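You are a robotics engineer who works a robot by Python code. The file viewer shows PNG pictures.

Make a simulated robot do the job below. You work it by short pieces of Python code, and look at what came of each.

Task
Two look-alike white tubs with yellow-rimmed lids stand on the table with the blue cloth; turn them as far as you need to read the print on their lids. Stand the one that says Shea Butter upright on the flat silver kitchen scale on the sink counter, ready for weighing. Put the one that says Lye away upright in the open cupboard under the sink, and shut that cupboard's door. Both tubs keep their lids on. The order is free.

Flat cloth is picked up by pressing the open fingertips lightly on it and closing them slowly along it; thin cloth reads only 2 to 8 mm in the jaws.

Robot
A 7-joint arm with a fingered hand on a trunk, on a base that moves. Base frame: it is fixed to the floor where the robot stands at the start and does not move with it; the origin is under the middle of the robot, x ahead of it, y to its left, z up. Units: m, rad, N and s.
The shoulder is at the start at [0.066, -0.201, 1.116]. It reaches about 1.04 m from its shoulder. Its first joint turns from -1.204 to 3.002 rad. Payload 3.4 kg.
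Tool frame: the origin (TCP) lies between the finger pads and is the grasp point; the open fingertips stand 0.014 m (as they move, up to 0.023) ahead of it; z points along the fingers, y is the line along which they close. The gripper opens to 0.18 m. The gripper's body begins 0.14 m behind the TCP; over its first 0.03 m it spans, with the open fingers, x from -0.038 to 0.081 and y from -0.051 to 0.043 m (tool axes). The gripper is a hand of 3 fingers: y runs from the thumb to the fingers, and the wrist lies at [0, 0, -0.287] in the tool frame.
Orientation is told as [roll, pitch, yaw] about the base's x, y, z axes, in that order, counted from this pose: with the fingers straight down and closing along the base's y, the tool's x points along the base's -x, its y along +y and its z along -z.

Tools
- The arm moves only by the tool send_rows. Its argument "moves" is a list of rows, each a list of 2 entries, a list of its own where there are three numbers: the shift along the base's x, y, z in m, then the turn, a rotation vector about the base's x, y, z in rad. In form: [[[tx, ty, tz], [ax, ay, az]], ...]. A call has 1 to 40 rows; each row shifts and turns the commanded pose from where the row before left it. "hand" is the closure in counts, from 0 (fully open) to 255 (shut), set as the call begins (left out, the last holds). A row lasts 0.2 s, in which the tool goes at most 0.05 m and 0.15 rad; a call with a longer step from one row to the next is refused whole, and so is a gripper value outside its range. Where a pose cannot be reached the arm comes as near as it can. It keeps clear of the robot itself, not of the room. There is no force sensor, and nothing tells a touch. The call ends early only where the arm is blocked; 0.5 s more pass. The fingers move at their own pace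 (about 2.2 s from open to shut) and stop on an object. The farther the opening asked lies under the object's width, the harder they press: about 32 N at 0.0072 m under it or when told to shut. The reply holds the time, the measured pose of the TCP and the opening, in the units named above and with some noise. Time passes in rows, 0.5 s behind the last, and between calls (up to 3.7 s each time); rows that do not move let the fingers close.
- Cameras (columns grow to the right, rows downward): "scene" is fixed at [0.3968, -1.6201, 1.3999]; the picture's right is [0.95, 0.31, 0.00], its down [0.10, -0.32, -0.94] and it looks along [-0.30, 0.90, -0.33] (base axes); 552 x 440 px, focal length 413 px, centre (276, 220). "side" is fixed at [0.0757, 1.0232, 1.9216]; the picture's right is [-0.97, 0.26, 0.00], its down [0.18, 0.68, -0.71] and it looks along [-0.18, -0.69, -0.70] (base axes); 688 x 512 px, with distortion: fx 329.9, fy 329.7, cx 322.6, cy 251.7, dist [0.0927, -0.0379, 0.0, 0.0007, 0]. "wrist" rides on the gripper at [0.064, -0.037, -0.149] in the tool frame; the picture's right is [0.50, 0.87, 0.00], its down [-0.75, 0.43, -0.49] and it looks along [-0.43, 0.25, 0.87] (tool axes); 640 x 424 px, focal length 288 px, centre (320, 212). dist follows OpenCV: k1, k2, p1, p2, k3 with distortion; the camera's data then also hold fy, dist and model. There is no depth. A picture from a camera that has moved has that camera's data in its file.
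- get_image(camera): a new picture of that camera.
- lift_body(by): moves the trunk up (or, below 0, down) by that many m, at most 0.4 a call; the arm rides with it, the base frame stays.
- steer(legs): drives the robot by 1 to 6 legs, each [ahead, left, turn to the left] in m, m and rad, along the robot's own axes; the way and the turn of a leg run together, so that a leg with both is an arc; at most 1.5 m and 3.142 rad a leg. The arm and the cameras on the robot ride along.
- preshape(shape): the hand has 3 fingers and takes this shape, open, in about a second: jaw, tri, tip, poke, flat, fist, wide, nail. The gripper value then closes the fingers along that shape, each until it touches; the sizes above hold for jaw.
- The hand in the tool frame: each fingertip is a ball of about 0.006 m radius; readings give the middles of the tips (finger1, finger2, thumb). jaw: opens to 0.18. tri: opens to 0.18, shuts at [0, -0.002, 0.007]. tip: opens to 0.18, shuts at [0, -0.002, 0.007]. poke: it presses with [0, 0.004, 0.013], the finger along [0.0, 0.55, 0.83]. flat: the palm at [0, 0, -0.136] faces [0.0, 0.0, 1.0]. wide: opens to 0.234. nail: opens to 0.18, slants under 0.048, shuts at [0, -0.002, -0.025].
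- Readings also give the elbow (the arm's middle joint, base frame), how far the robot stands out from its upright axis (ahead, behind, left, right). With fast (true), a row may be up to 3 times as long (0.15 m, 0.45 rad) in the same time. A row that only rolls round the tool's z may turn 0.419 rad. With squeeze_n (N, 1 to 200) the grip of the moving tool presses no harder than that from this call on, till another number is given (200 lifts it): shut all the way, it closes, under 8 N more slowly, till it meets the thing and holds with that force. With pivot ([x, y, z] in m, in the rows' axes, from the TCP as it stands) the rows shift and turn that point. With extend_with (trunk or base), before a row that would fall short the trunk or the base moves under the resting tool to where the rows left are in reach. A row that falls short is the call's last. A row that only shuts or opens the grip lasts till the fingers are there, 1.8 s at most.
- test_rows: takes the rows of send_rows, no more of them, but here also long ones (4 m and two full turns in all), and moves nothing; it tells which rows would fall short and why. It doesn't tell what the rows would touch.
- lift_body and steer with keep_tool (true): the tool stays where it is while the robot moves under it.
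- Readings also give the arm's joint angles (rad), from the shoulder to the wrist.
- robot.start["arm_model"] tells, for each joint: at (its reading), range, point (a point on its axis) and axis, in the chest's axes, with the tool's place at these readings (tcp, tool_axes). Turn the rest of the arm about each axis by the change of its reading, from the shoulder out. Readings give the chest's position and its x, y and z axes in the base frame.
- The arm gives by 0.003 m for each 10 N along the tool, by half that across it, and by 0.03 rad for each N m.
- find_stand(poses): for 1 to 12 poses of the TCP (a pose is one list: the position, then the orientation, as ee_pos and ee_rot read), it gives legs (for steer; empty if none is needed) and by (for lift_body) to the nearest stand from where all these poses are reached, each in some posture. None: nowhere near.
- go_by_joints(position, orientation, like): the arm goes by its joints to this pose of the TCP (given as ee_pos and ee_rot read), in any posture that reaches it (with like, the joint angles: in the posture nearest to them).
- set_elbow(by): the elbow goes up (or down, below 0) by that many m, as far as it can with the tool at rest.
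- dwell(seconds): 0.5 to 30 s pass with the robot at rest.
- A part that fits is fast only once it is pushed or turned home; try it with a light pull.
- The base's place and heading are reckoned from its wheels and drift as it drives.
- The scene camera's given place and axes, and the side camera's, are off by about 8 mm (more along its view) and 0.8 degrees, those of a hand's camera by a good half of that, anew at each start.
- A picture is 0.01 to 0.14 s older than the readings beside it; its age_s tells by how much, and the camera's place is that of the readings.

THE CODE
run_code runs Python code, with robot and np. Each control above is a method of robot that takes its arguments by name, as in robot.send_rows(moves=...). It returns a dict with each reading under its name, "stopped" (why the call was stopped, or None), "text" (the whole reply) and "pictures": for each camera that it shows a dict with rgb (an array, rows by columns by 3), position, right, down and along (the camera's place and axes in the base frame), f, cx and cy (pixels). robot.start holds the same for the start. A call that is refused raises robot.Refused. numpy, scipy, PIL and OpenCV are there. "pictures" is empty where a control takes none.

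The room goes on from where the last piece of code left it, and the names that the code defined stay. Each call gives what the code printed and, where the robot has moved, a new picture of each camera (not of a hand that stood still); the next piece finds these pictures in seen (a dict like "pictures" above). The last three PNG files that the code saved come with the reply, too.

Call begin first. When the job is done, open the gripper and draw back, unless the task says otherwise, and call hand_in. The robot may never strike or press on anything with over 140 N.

Request:
begin()

```text
The code runs in /workdir/runs/start0.
t: 0.0
ee_pos: [0.3056, -0.4279, 1.1205]
ee_rot: [0.0, 0.002, 0.001]
gripper_width: 0.1797
shape: jaw
fingertips: [[0.0833, 0.048, 0.007], [-0.0831, 0.0478, 0.007], [-0.0006, -0.096, 0.0066]]
joint angles: [0.745, 1.983, -0.049, 1.906, -1.025, 1.962, 1.878]
elbow: [0.0067, -0.5542, 1.2607]
trunk travel left (down, up): [-0.225, 0.317]
robot x, y, heading: [0.0024, 0.0027, 0.0]
stands out: [0.398, 0.256, 0.238, 0.64]
chest position: [0.0496, -0.0067, 1.1182]
chest axes: [[0.9876, 0.0009, -0.1572], [0.0, 1.0, 0.0059], [0.1572, -0.0058, 0.9876]]
at 0 s; pictures: scene, wrist, side
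```

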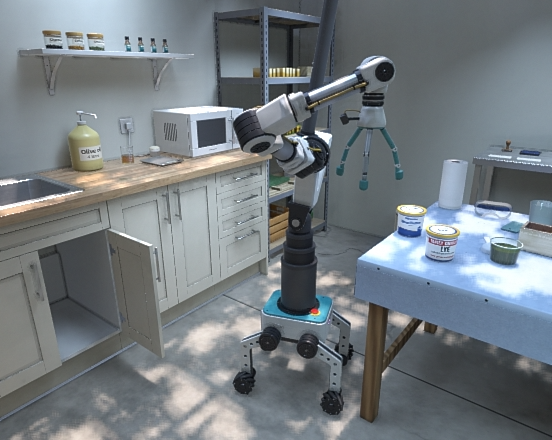

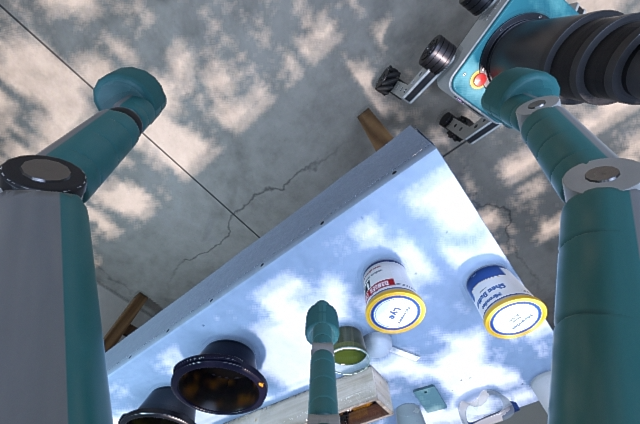

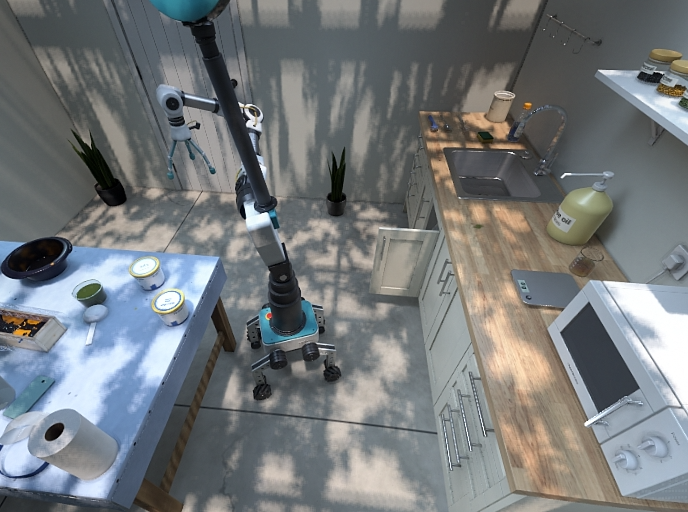

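```python
from PIL import Image
import cv2, json
s=robot.start
for k,v in s.items():
    if k!='pictures': print(k, v)
for k,p in s['pictures'].items():
    print(k,{a:b for a,b in p.items() if a!='rgb'})
def up(img,box=None,z=3,name='a.png'):
    im=Image.fromarray(img)
    if box: im=im.crop(box)
    im=im.resize((int(im.width*z),int(im.height*z)),Image.LANCZOS)
    im.save(name)
P=s['pictures']
up(P['scene']['rgb'],None,2.5,'a.png')
up(P['side']['rgb'],None,2.2,'b.png')
up(P['wrist']['rgb'],(330,230,580,380),6,'c.png')
```

```text
stopped None
text t: 0.0
ee_pos: [0.3056, -0.4279, 1.1205]
ee_rot: [0.0, 0.002, 0.001]
gripper_width: 0.1797
shape: jaw
fingertips: [[0.0833, 0.048, 0.007], [-0.0831, 0.0478, 0.007], [-0.0006, -0.096, 0.0066]]
joint angles: [0.745, 1.983, -0.049, 1.906, -1.025, 1.962, 1.878]
elbow: [0.0067, -0.5542, 1.2607]
trunk travel left (down, up): [-0.225, 0.317]
robot x, y, heading: [0.0024, 0.0027, 0.0]
stands out: [0.398, 0.256, 0.238, 0.64]
chest position: [0.0496, -0.0067, 1.1182]
chest axes: [[0.9876, 0.0009, -0.1572], [0.0, 1.0, 0.0059], [0.1572, -0.0058, 0.9876]]
t 0.0
ee_pos [0.3056, -0.4279, 1.1205]
ee_rot [0.0, 0.002, 0.001]
gripper_width 0.1797
shape jaw
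fingertips [[0.0833, 0.048, 0.007], [-0.0831, 0.0478, 0.007], [-0.0006, -0.096, 0.0066]]
joint angles [0.745, 1.983, -0.049, 1.906, -1.025, 1.962, 1.878]
elbow [0.0067, -0.5542, 1.2607]
trunk travel left (down, up) [-0.225, 0.317]
robot x, y, heading [0.0024, 0.0027, 0.0]
stands out [0.398, 0.256, 0.238, 0.64]
chest position [0.0496, -0.0067, 1.1182]
chest axes [[0.9876, 0.0009, -0.1572], [0.0, 1.0, 0.0059], [0.1572, -0.0058, 0.9876]]
arm_model {'at': [0.7456, 1.98322, -0.04904, 1.9052, -1.02451, 1.96175, 1.8778], 'range': [[-1.15192, 2.96706], [-0.40143, 2.56563], [-2.56563, 2.56563], [0.03491, 2.51327], [-2.86234, 2.86234], [-2.00713, 2.00713], [-3.00197, 3.00197]], 'point': [[0.0178, -0.1195, 0.001], [0.0177, -0.1944, 0.0015], [-0.0139, -0.3, 0.036], [-0.063, -0.5467, 0.1374], [0.0289, -0.5423, 0.2115], [0.2049, -0.4104, 0.3313], [0.2136, -0.411, 0.277]], 'axis': [[-0.0009, -1.0, 0.0058], [-0.7334, -0.0033, -0.6797], [-0.2733, -0.9142, 0.2993], [-0.5857, 0.405, 0.7021], [0.8105, 0.2844, 0.5121], [-0.2977, 0.9529, -0.058], [0.1575, -0.0109, -0.9875]], 'slides': [False, False, False, False, False, False, False], 'tcp': [0.2501, -0.4135, 0.0477], 'tool_axes': [[-0.9875, -0.001, -0.1575], [0.0008, 0.9999, -0.0109], [0.1575, -0.0109, -0.9875]]}
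scene {'position': array([ 0.3968, -1.6201,  1.3999]), 'right': array([0.9495, 0.3139, 0.    ]), 'down': array([ 0.1044, -0.3156, -0.9431]), 'along': array([-0.2961,  0.8955, -0.3324]), 'f': 412.8, 'cx': 276.0, 'cy': 220.0, 'age_s': 0.05}
wrist {'position': array([ 0.2417, -0.4645,  1.27  ]), 'right': array([-0.5017,  0.8651,  0.0012]), 'down': array([0.7537, 0.4364, 0.4914]), 'along': array([ 0.4246,  0.2474, -0.8709]), 'f': 288.3, 'cx': 320.0, 'cy': 212.0, 'age_s': 0.044}
side {'position': array([0.0757, 1.0232, 1.9216]), 'right': array([-0.9665,  0.2567,  0.    ]), 'down': array([ 0.1796,  0.6764, -0.7143]), 'along': array([-0.1833, -0.6904, -0.6999]), 'f': 329.9, 'cx': 322.6, 'cy': 251.7, 'fy': 329.7, 'dist': array([ 0.0927, -0.0379,  0.    ,  0.0007,  0.    ]), 'model': 'radial', 'age_s': 0.042}
at 0 s; pictures: a.png, b.png, c.png
```

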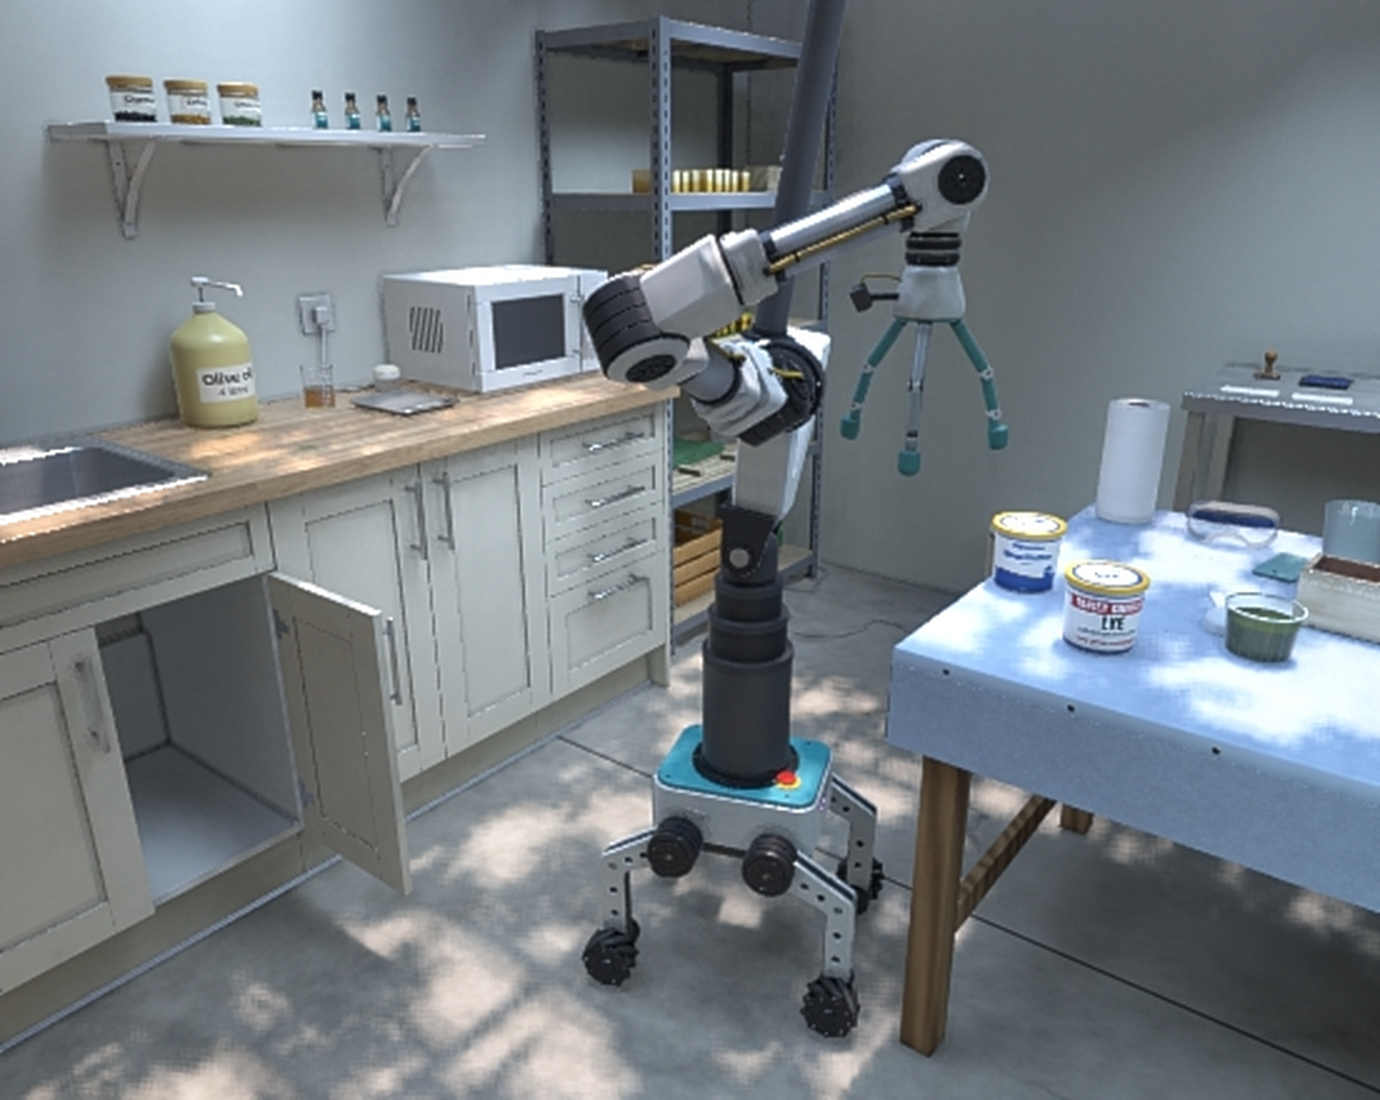

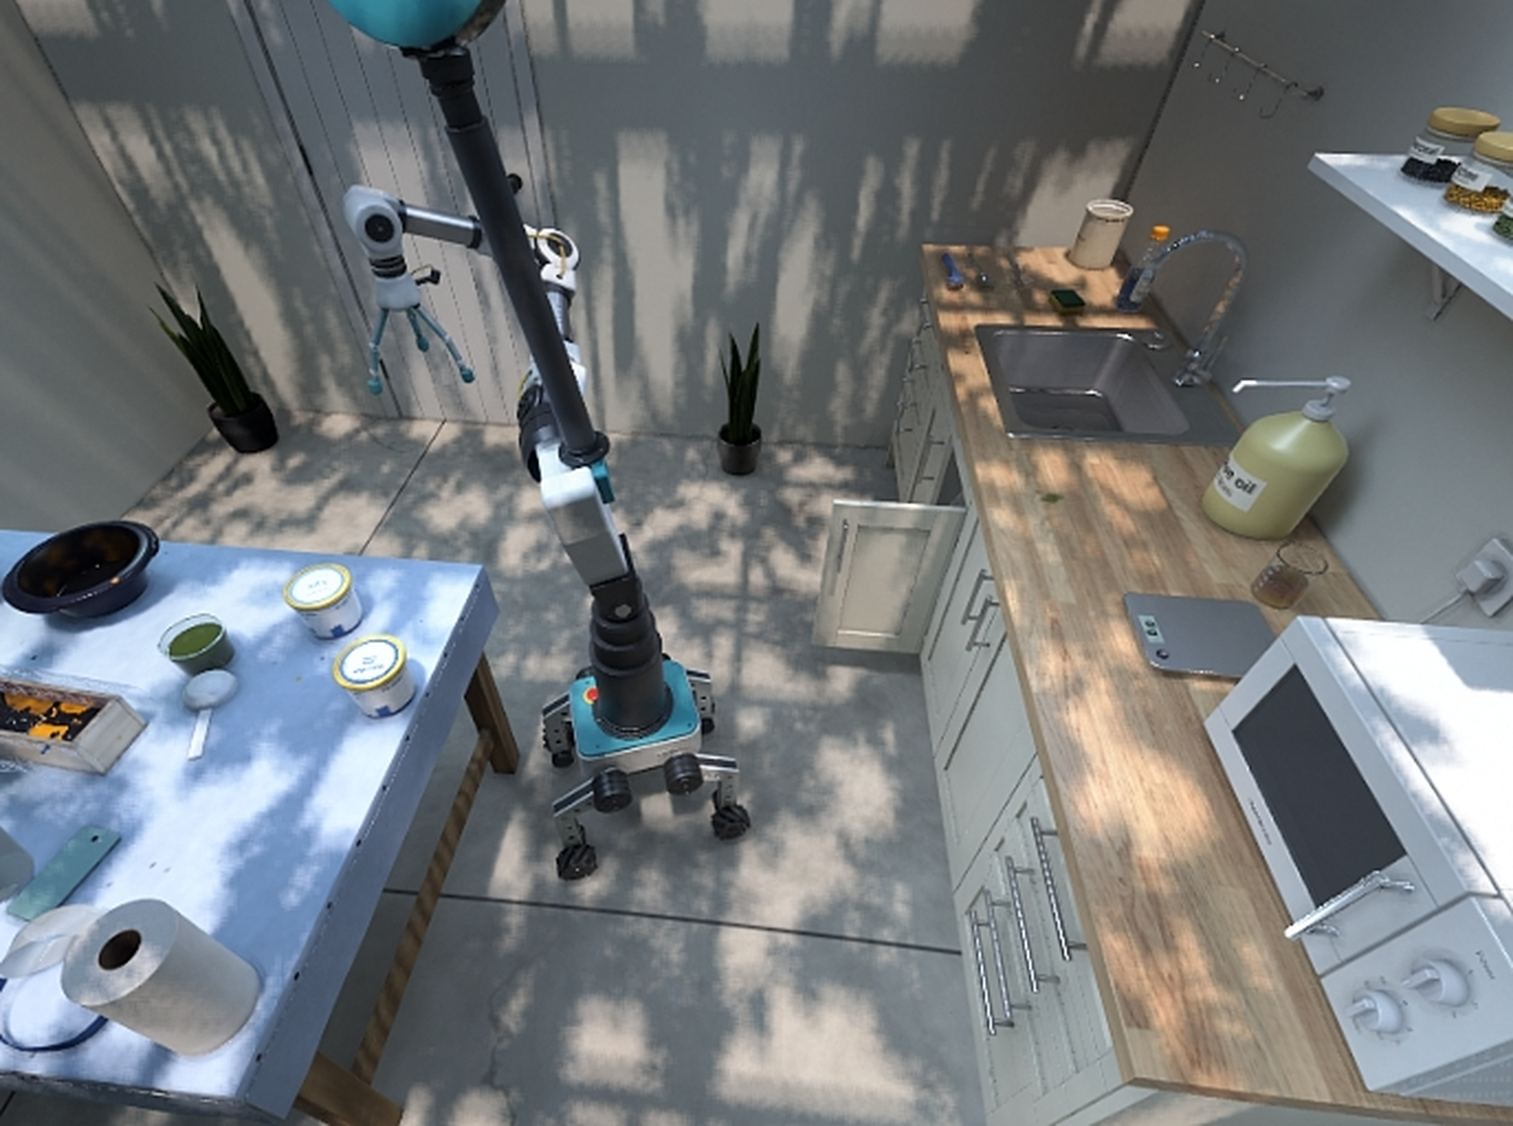

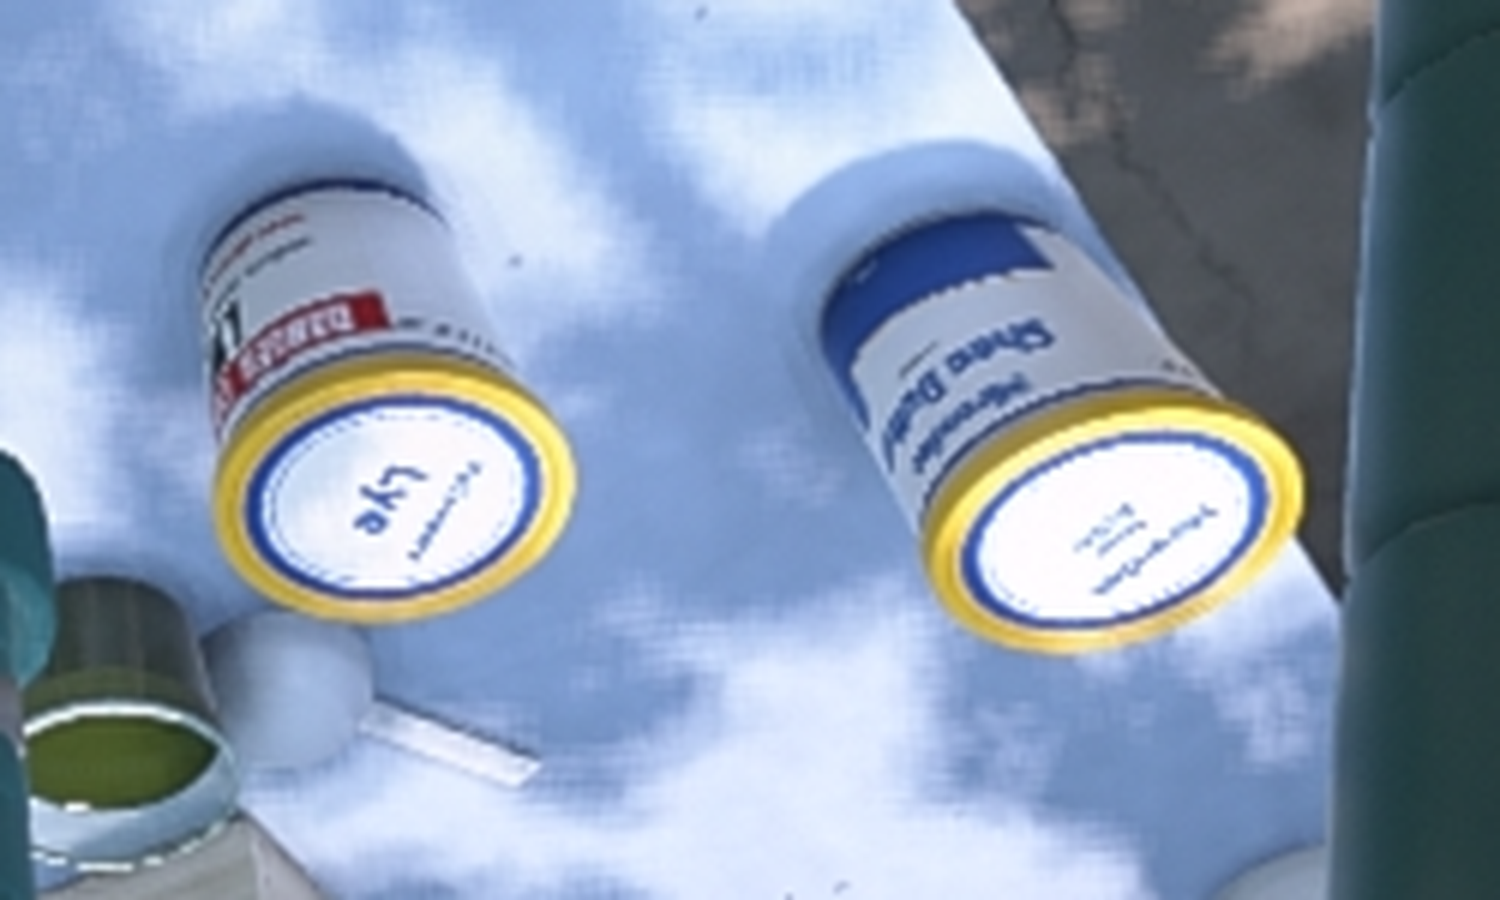

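```python
from scipy.spatial.transform import Rotation as R
np.set_printoptions(precision=4,suppress=True)
def ray(p,u,v):
    f=p['f']; fy=p.get('fy',f)
    if 'dist' in p:
        K=np.array([[f,0,p['cx']],[0,fy,p['cy']],[0,0,1.]])
        x,y=cv2.undistortPoints(np.array([[[u,v]]],float),K,np.array(p['dist'],float))[0,0]
    else: x,y=(u-p['cx'])/f,(v-p['cy'])/fy
    d=np.array(p['along'])+x*np.array(p['right'])+y*np.array(p['down'])
    return np.array(p['position']),d/np.linalg.norm(d)
def proj(p,X):
    X=np.atleast_2d(X)-p['position']
    c=np.stack([X@p['right'],X@p['down'],X@p['along']],1)
    x,y=c[:,0]/c[:,2],c[:,1]/c[:,2]
    if 'dist' in p:
        k1,k2,p1,p2,k3=p['dist']; r2=x*x+y*y; k=1+k1*r2+k2*r2*r2+k3*r2**3
        x,y=x*k+2*p1*x*y+p2*(r2+2*x*x), y*k+p1*(r2+2*y*y)+2*p2*x*y
    return np.stack([p['cx']+p['f']*x,p['cy']+p.get('fy',p['f'])*y],1)
def tri(*obs):
    A=np.zeros((3,3));b=np.zeros(3);rs=[]
    for p,u,v in obs:
        o,d=ray(p,u,v);M=np.eye(3)-np.outer(d,d);A+=M;b+=M@o;rs.append((o,M))
    X=np.linalg.solve(A,b)
    return X,np.array([np.linalg.norm(M@(X-o)) for o,M in rs])
def onz(p,u,v,z):
    o,d=ray(p,u,v);return o+d*(z-o[2])/d[2]
def onplane(p,u,v,ax,val):
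    o,d=ray(p,u,v);return o+d*(val-o[ax])/d[ax]
P0=P
sc,sd,wr=P['scene'],P['side'],P['wrist']
print('lye lid',tri((sc,1107/2.5,575/2.5),(sd,318/2.2,586/2.2),(wr,330+396/6,230+493/6)))
print('shea lid',tri((sc,1029/2.5,522/2.5),(sd,369/2.2,661/2.2),(wr,330+1114/6,230+527/6)))
print('table corner',tri((sc,893/2.5,648/2.5),(sd,484/2.2,565/2.2),(wr,437,150)))
print('door top outer',tri((sc,380/2.5,611/2.5),(sd,833/2.2,502/2.2)))
print('door bot outer',tri((sc,408/2.5,893/2.5),(sd,812/2.2,648/2.2)))
print('door top hinge',tri((sc,272/2.5,572/2.5),(sd,963/2.2,508/2.2)))
print('counter corner',tri((sc,679/2.5,386/2.5),(sd,1130/2.2,1078/2.2)))
print('scale',tri((sc,404/2.5,401/2.5),(sd,1205/2.2,634/2.2)))
print('oil top',tri((sc,200/2.5,281/2.5),(sd,1338/2.2,384/2.2)))
print('sink corner',tri((sc,208/2.5,477/2.5),(sd,1007/2.2,438/2.2)))
print('wheel FR',tri((sc,832/2.5,1008/2.5),(sd,560/2.2,745/2.2)))
print('wheel FL',tri((sc,862/2.5,882/2.5),(sd,576/2.2,858/2.2)))
print('paper top',tri((sc,1139/2.5,403/2.5),(sd,120/2.2,950/2.2)))
print('green cup',tri((sc,1266/2.5,608/2.5),(sd,194/2.2,637/2.2)))
up(sc['rgb'],(0,200,200,420),6,'a.png')
up(sd['rgb'],(350,180,620,350),5,'b.png')
up(sc['rgb'],(60,100,280,200),6,'c.png')
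```

```text
lye lid (array([ 0.5445, -0.1142,  0.8777]), array([0.0149, 0.0091, 0.0064]))
shea lid (array([0.4379, 0.1   , 0.8789]), array([0.0192, 0.0116, 0.0081]))
table corner (array([ 0.2617, -0.2096,  0.7647]), array([0.0169, 0.0057, 0.0118]))
door top outer (array([-0.5943, -0.2643,  0.7242]), array([0.006, 0.006]))
door bot outer (array([-0.6001, -0.2542,  0.1449]), array([0.0123, 0.0123]))
door top hinge (array([-0.8979, -0.1615,  0.7214]), array([0.0055, 0.0055]))
counter corner (array([-0.4604,  0.9457,  0.8935]), array([0.0231, 0.0231]))
scale (array([-0.976 ,  0.4353,  0.919 ]), array([0.0122, 0.0122]))
oil top (array([-1.2853,  0.1837,  1.2068]), array([0.0053, 0.0053]))
sink corner (array([-0.98  , -0.1914,  0.901 ]), array([0.0092, 0.0092]))
wheel FR (array([ 0.1936, -0.1773,  0.0446]), array([0.0118, 0.0118]))
wheel FL (array([0.1882, 0.1647, 0.0602]), array([0.0112, 0.0112]))
paper top (array([0.6185, 0.568 , 1.0061]), array([0.0166, 0.0166]))
green cup (array([ 0.7585, -0.0713,  0.8388]), array([0.0107, 0.0107]))
at 0 s; pictures: a.png, b.png, c.png
```

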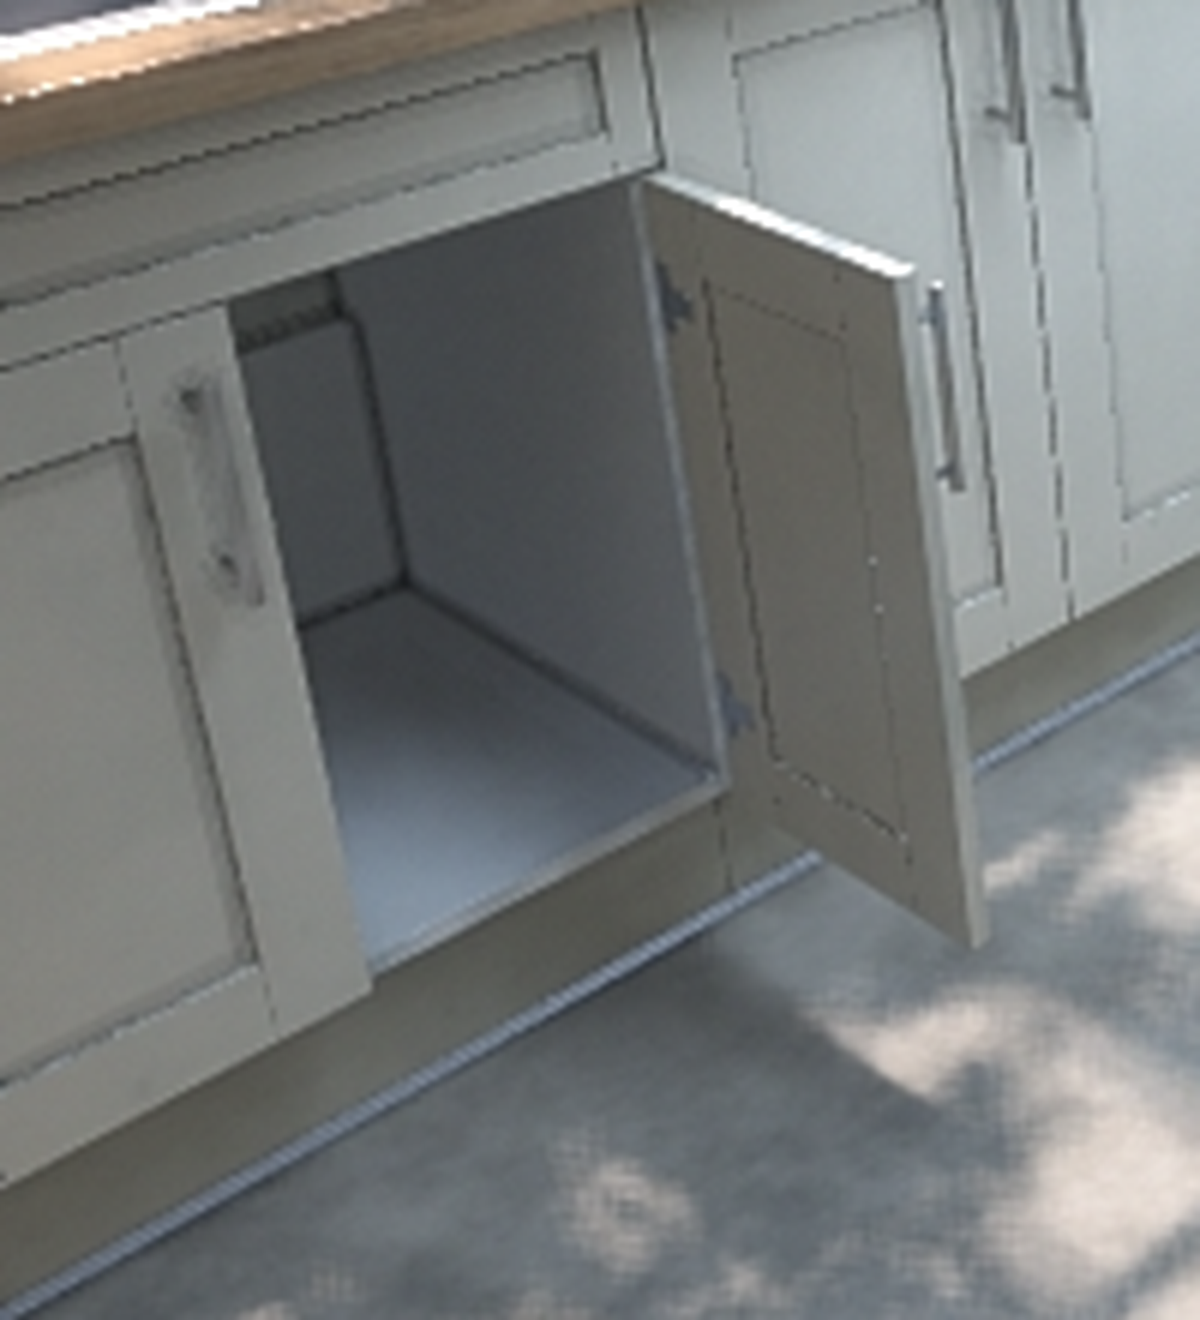

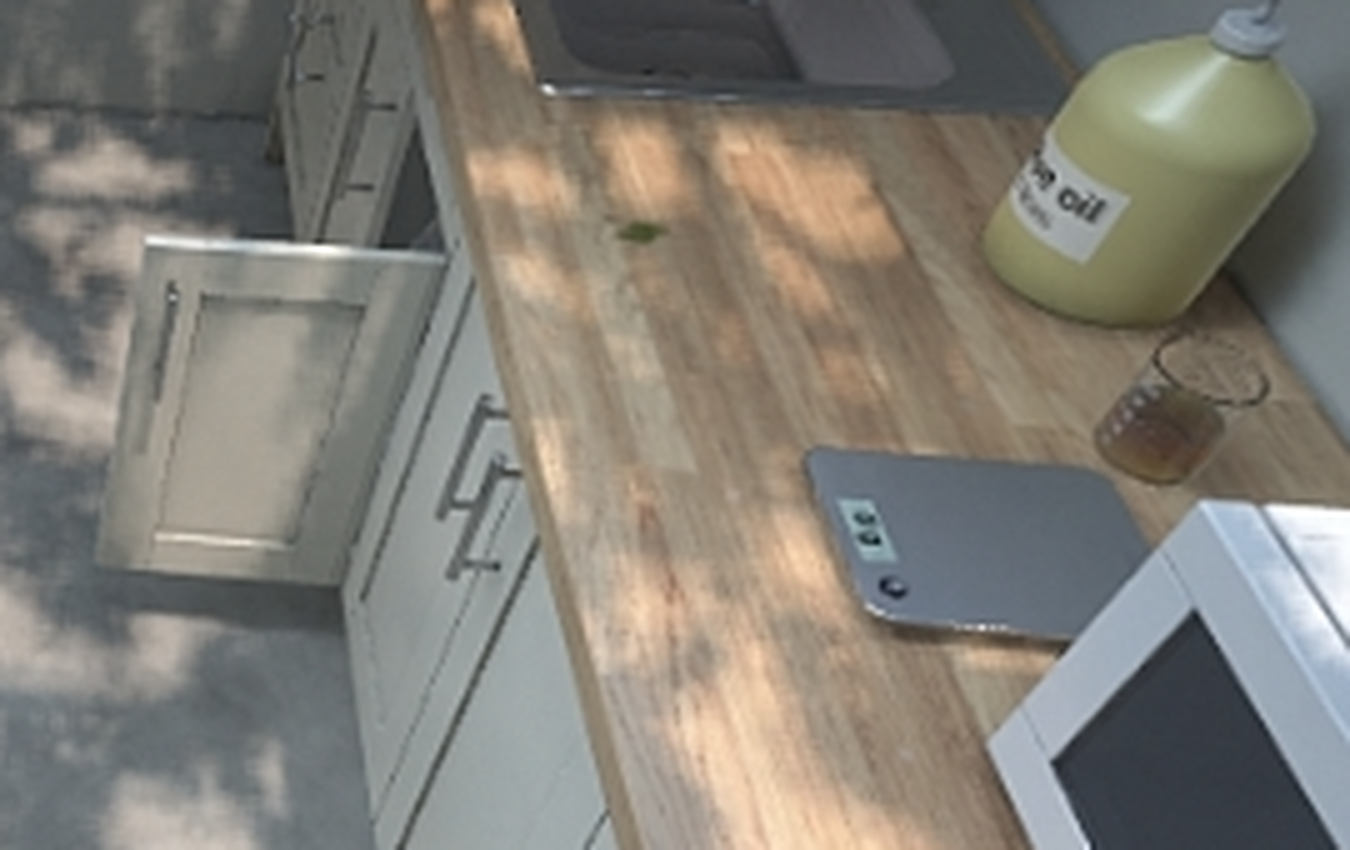

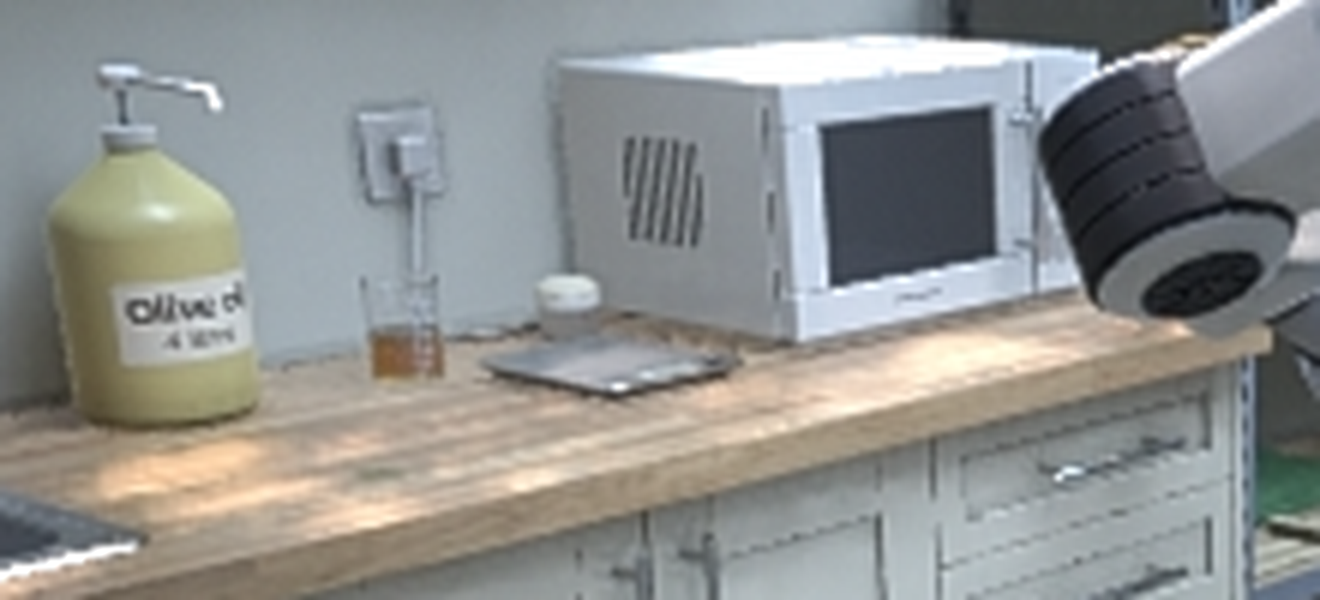

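```python
R0=np.diag([-1.,1,-1])
def rotm(rpy): return R.from_euler('xyz',rpy).as_matrix()@R0
def rpy(M): return R.from_matrix(M@R0.T).as_euler('xyz')
last=dict(s)
LOG=[]
def upd(r,show=True):
    global last
    last=r; LOG.append(r)
    if show: brief(r)
    return r
def brief(r):
    print('t',r['t'],'stop',r['stopped'],'pos',r['ee_pos'],'rot',r['ee_rot'],'w',r['gripper_width'],'\n  q',r['joint angles'],'elbow',r['elbow'],'base',r['robot x, y, heading'],'trunk',r['trunk travel left (down, up)'])
def rows_to(pos=None,rot=None,step=0.03,astep=0.1,frm=None):
    p0,r0=frm if frm is not None else (last['ee_pos'],last['ee_rot'])
    p0=np.array(p0); M0=rotm(r0)
    d=np.zeros(3) if pos is None else np.array(pos)-p0
    w=np.zeros(3) if rot is None else R.from_matrix(rotm(rot)@M0.T).as_rotvec()
    n=max(1,int(np.ceil(max(np.linalg.norm(d)/step,np.linalg.norm(w)/astep))))
    return [[(d/n).tolist(),(w/n).tolist()] for _ in range(n)]
def move(pos=None,rot=None,step=0.03,astep=0.1,show=True,**kw):
    rows=rows_to(pos,rot,step,astep)
    for i in range(0,len(rows),40):
        r=upd(robot.send_rows(moves=rows[i:i+40],**kw),show)
        if r['stopped']: print(r['text']); break
    return r
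def shift(d,step=0.03,**kw):
    d=np.array(d,float); n=max(1,int(np.ceil(np.linalg.norm(d)/step)))
    r=upd(robot.send_rows(moves=[[(d/n).tolist(),[0,0,0]]]*n,**kw))
    if r['stopped']: print(r['text'])
    return r
def test(pos=None,rot=None):
    r=robot.test_rows(moves=rows_to(pos,rot)); print(r['text']); return r
def pic(c): return robot.get_image(camera=c)['pictures'][c]
t=test([0.48,-0.15,1.08],[0,0,0])
r=move([0.48,-0.15,1.08],[0,0,0])
print(r['text']); print(r['pictures'].keys())
W1=pic('wrist'); S1=pic('scene'); D1=pic('side'); L1=last
up(W1['rgb'],None,2.5,'a.png')
```

```text
every row is in reach
fingertips at the last pose, as now bent (base frame): [[0.395, -0.099, 1.074], [0.561, -0.099, 1.074], [0.478, -0.243, 1.074]]
t 4.0 stop None pos [0.4789, -0.1475, 1.0787] rot [0.002, 0.002, 0.001] w 0.1797 
  q [-0.379, 2.478, 0.826, 1.768, -0.831, 1.482, 2.334] elbow [0.2462, -0.4195, 1.3821] base [0.0024, 0.0027, 0.0] trunk [-0.225, 0.317]
t: 4.0
ee_pos: [0.4789, -0.1475, 1.0787]
ee_rot: [0.002, 0.002, 0.001]
gripper_width: 0.1797
shape: jaw
fingertips: [[0.0833, 0.048, 0.007], [-0.0831, 0.0478, 0.007], [-0.0006, -0.096, 0.0066]]
joint angles: [-0.379, 2.478, 0.826, 1.768, -0.831, 1.482, 2.334]
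elbow: [0.2462, -0.4195, 1.3821]
joints allow a turn about the tool's z of: [0.698, -5.585]
trunk travel left (down, up): [-0.225, 0.317]
robot x, y, heading: [0.0024, 0.0027, 0.0]
stands out: [0.574, 0.256, 0.238, 0.511]
chest position: [0.0503, -0.0043, 1.1191]
chest axes: [[0.9874, 0.0007, -0.1582], [0.0, 1.0, 0.004], [0.1582, -0.0039, 0.9874]]
dict_keys([])
at 4 s; pictures: scene, wrist, side, a.png
```

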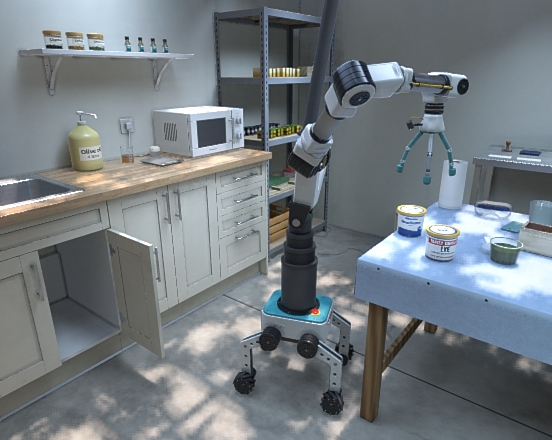

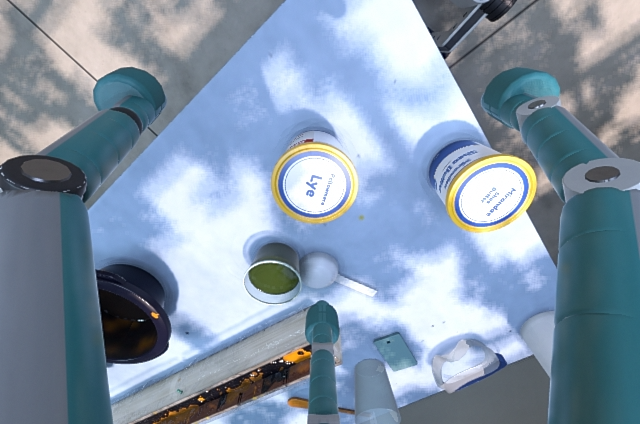

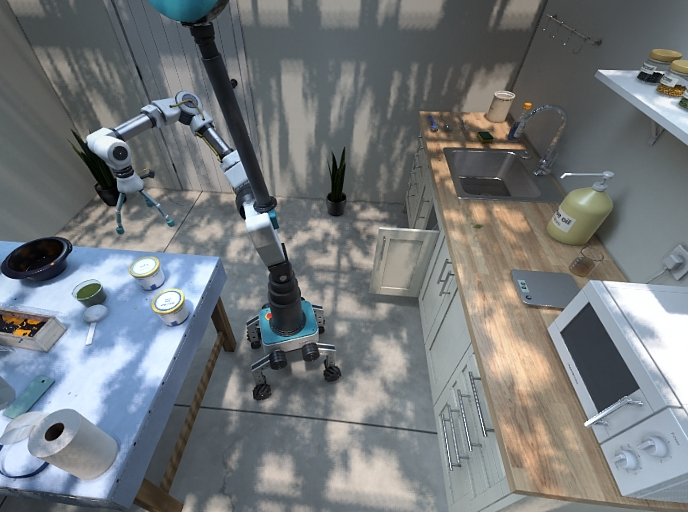

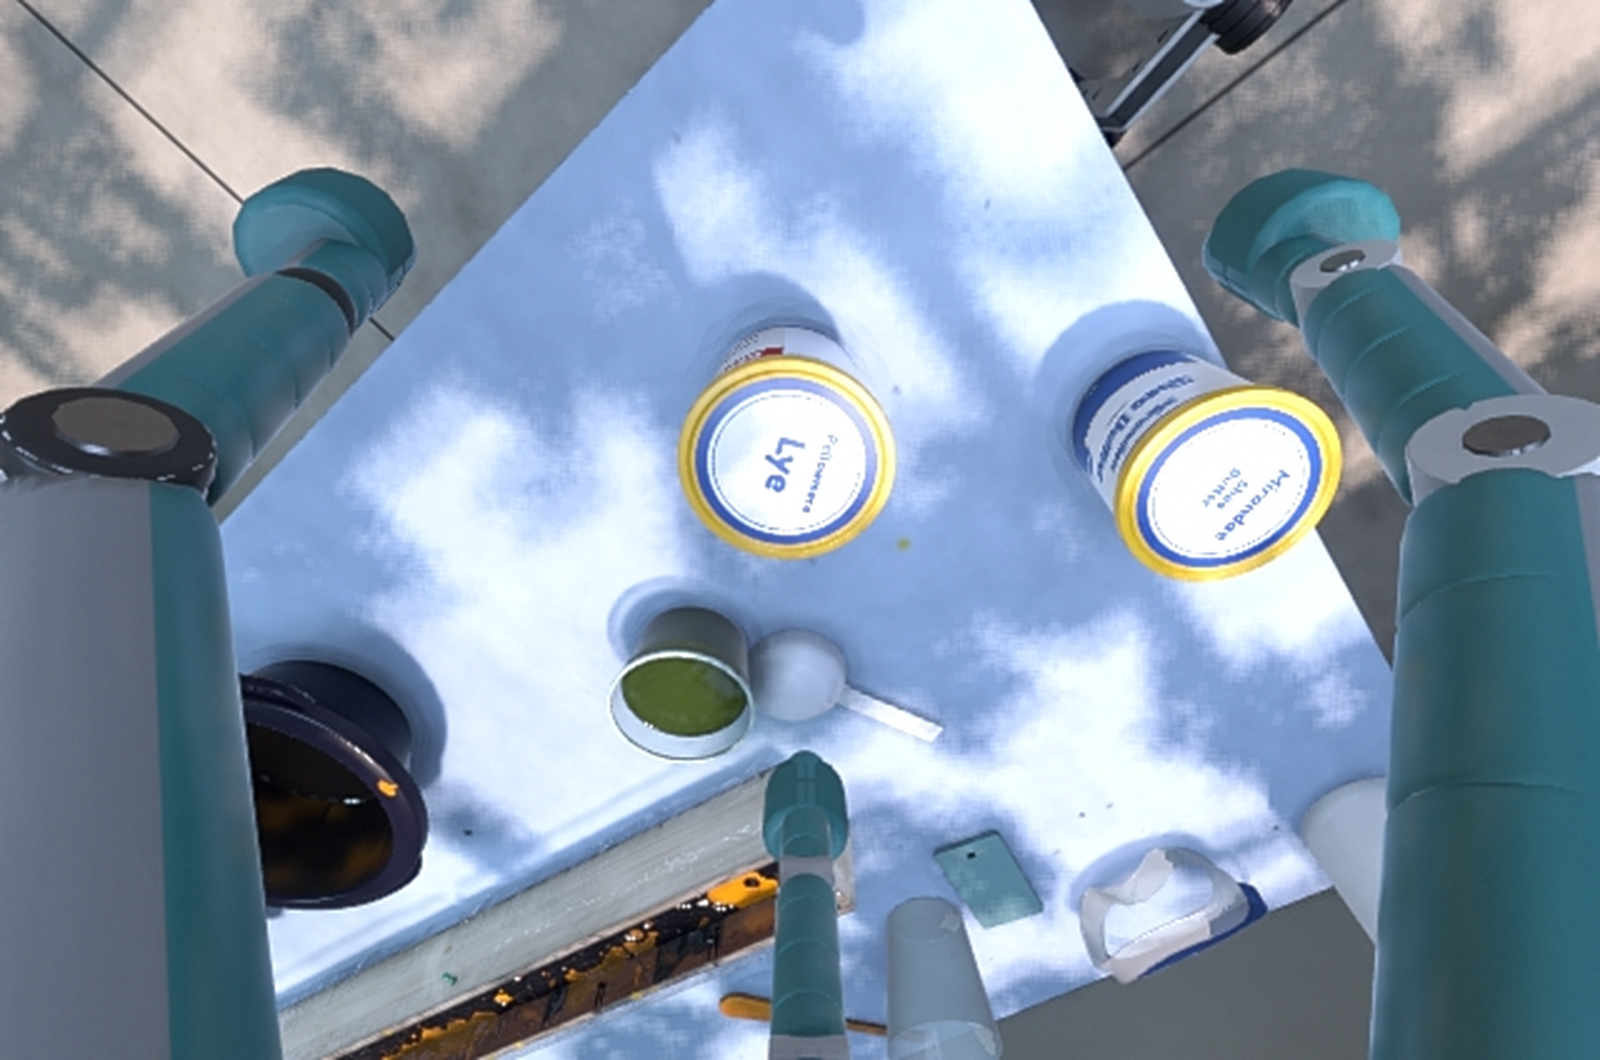

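```python
from scipy.optimize import least_squares
def lidcontour(p,X,rad=0.09):
    img=p['rgb']; hsv=cv2.cvtColor(img,cv2.COLOR_RGB2HSV)
    m=((hsv[...,0]>15)&(hsv[...,0]<38)&(hsv[...,1]>60)&(hsv[...,2]>90)).astype(np.uint8)
    th=np.linspace(0,2*np.pi,40)
    poly=proj(p,np.array(X)+rad*np.stack([np.cos(th),np.sin(th),0*th],1))
    mk=np.zeros_like(m); cv2.fillPoly(mk,[poly.astype(np.int32)],1)
    m=cv2.morphologyEx(m*mk,cv2.MORPH_CLOSE,np.ones((3,3),np.uint8))
    cs,_=cv2.findContours(m,cv2.RETR_EXTERNAL,cv2.CHAIN_APPROX_NONE)
    c=max(cs,key=len)
    return cv2.convexHull(c)[:,0,:].astype(float)
def fitlid(views,X0):
    cs=[lidcontour(p,X0) for p in views]
    def res(x):
        out=[]
        for p,c in zip(views,cs):
            for u,v in c:
                Y=onz(p,u+.5,v+.5,x[2]); out.append(np.hypot(*(Y[:2]-x[:2]))-x[3])
        return np.array(out)
    o=least_squares(res,[*X0,0.055],loss='soft_l1',f_scale=0.002)
    return o.x,np.std(o.fun)
r=move([0.44,0.0,1.06],[0,0,0])
W2=pic('wrist'); S2=pic('scene'); D2=pic('side'); L2=last
r=move([0.43,0.10,1.02],[0,0,0])
W3=pic('wrist'); S3=pic('scene'); D3=pic('side'); L3=last
print(fitlid([wr,W1,W2],[0.545,-0.114,0.878]))
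print(fitlid([wr,W1,W2,W3],[0.438,0.1,0.878]))
up(W2['rgb'],None,2,'a.png');up(W3['rgb'],None,2,'b.png');up(S3['rgb'],(360,100,500,280),6,'c.png')
```

```text
t 5.7 stop None pos [0.4544, -0.0486, 1.0687] rot [-0.002, 0.002, 0.001] w 0.1797 
  q [-0.853, 2.569, 1.485, 1.754, -1.07, 1.705, 2.763] elbow [0.356, -0.3828, 1.2949] base [0.0024, 0.0026, 0.0] trunk [-0.225, 0.317]
t 6.3 stop None pos [0.4548, -0.0482, 1.0684] rot [0.0, 0.002, 0.0] w 0.1797 
  q [-0.859, 2.569, 1.508, 1.752, -1.073, 1.719, 2.772] elbow [0.3571, -0.382, 1.2897] base [0.0023, 0.0027, 0.0] trunk [-0.225, 0.317]
(array([ 0.5557, -0.1108,  0.8743,  0.0582]), np.float64(0.001670053645347785))
(array([0.4478, 0.1042, 0.8758, 0.0593]), np.float64(0.0013830638035591022))
at 6 s; pictures: scene, wrist, side, a.png, b.png, c.png
```

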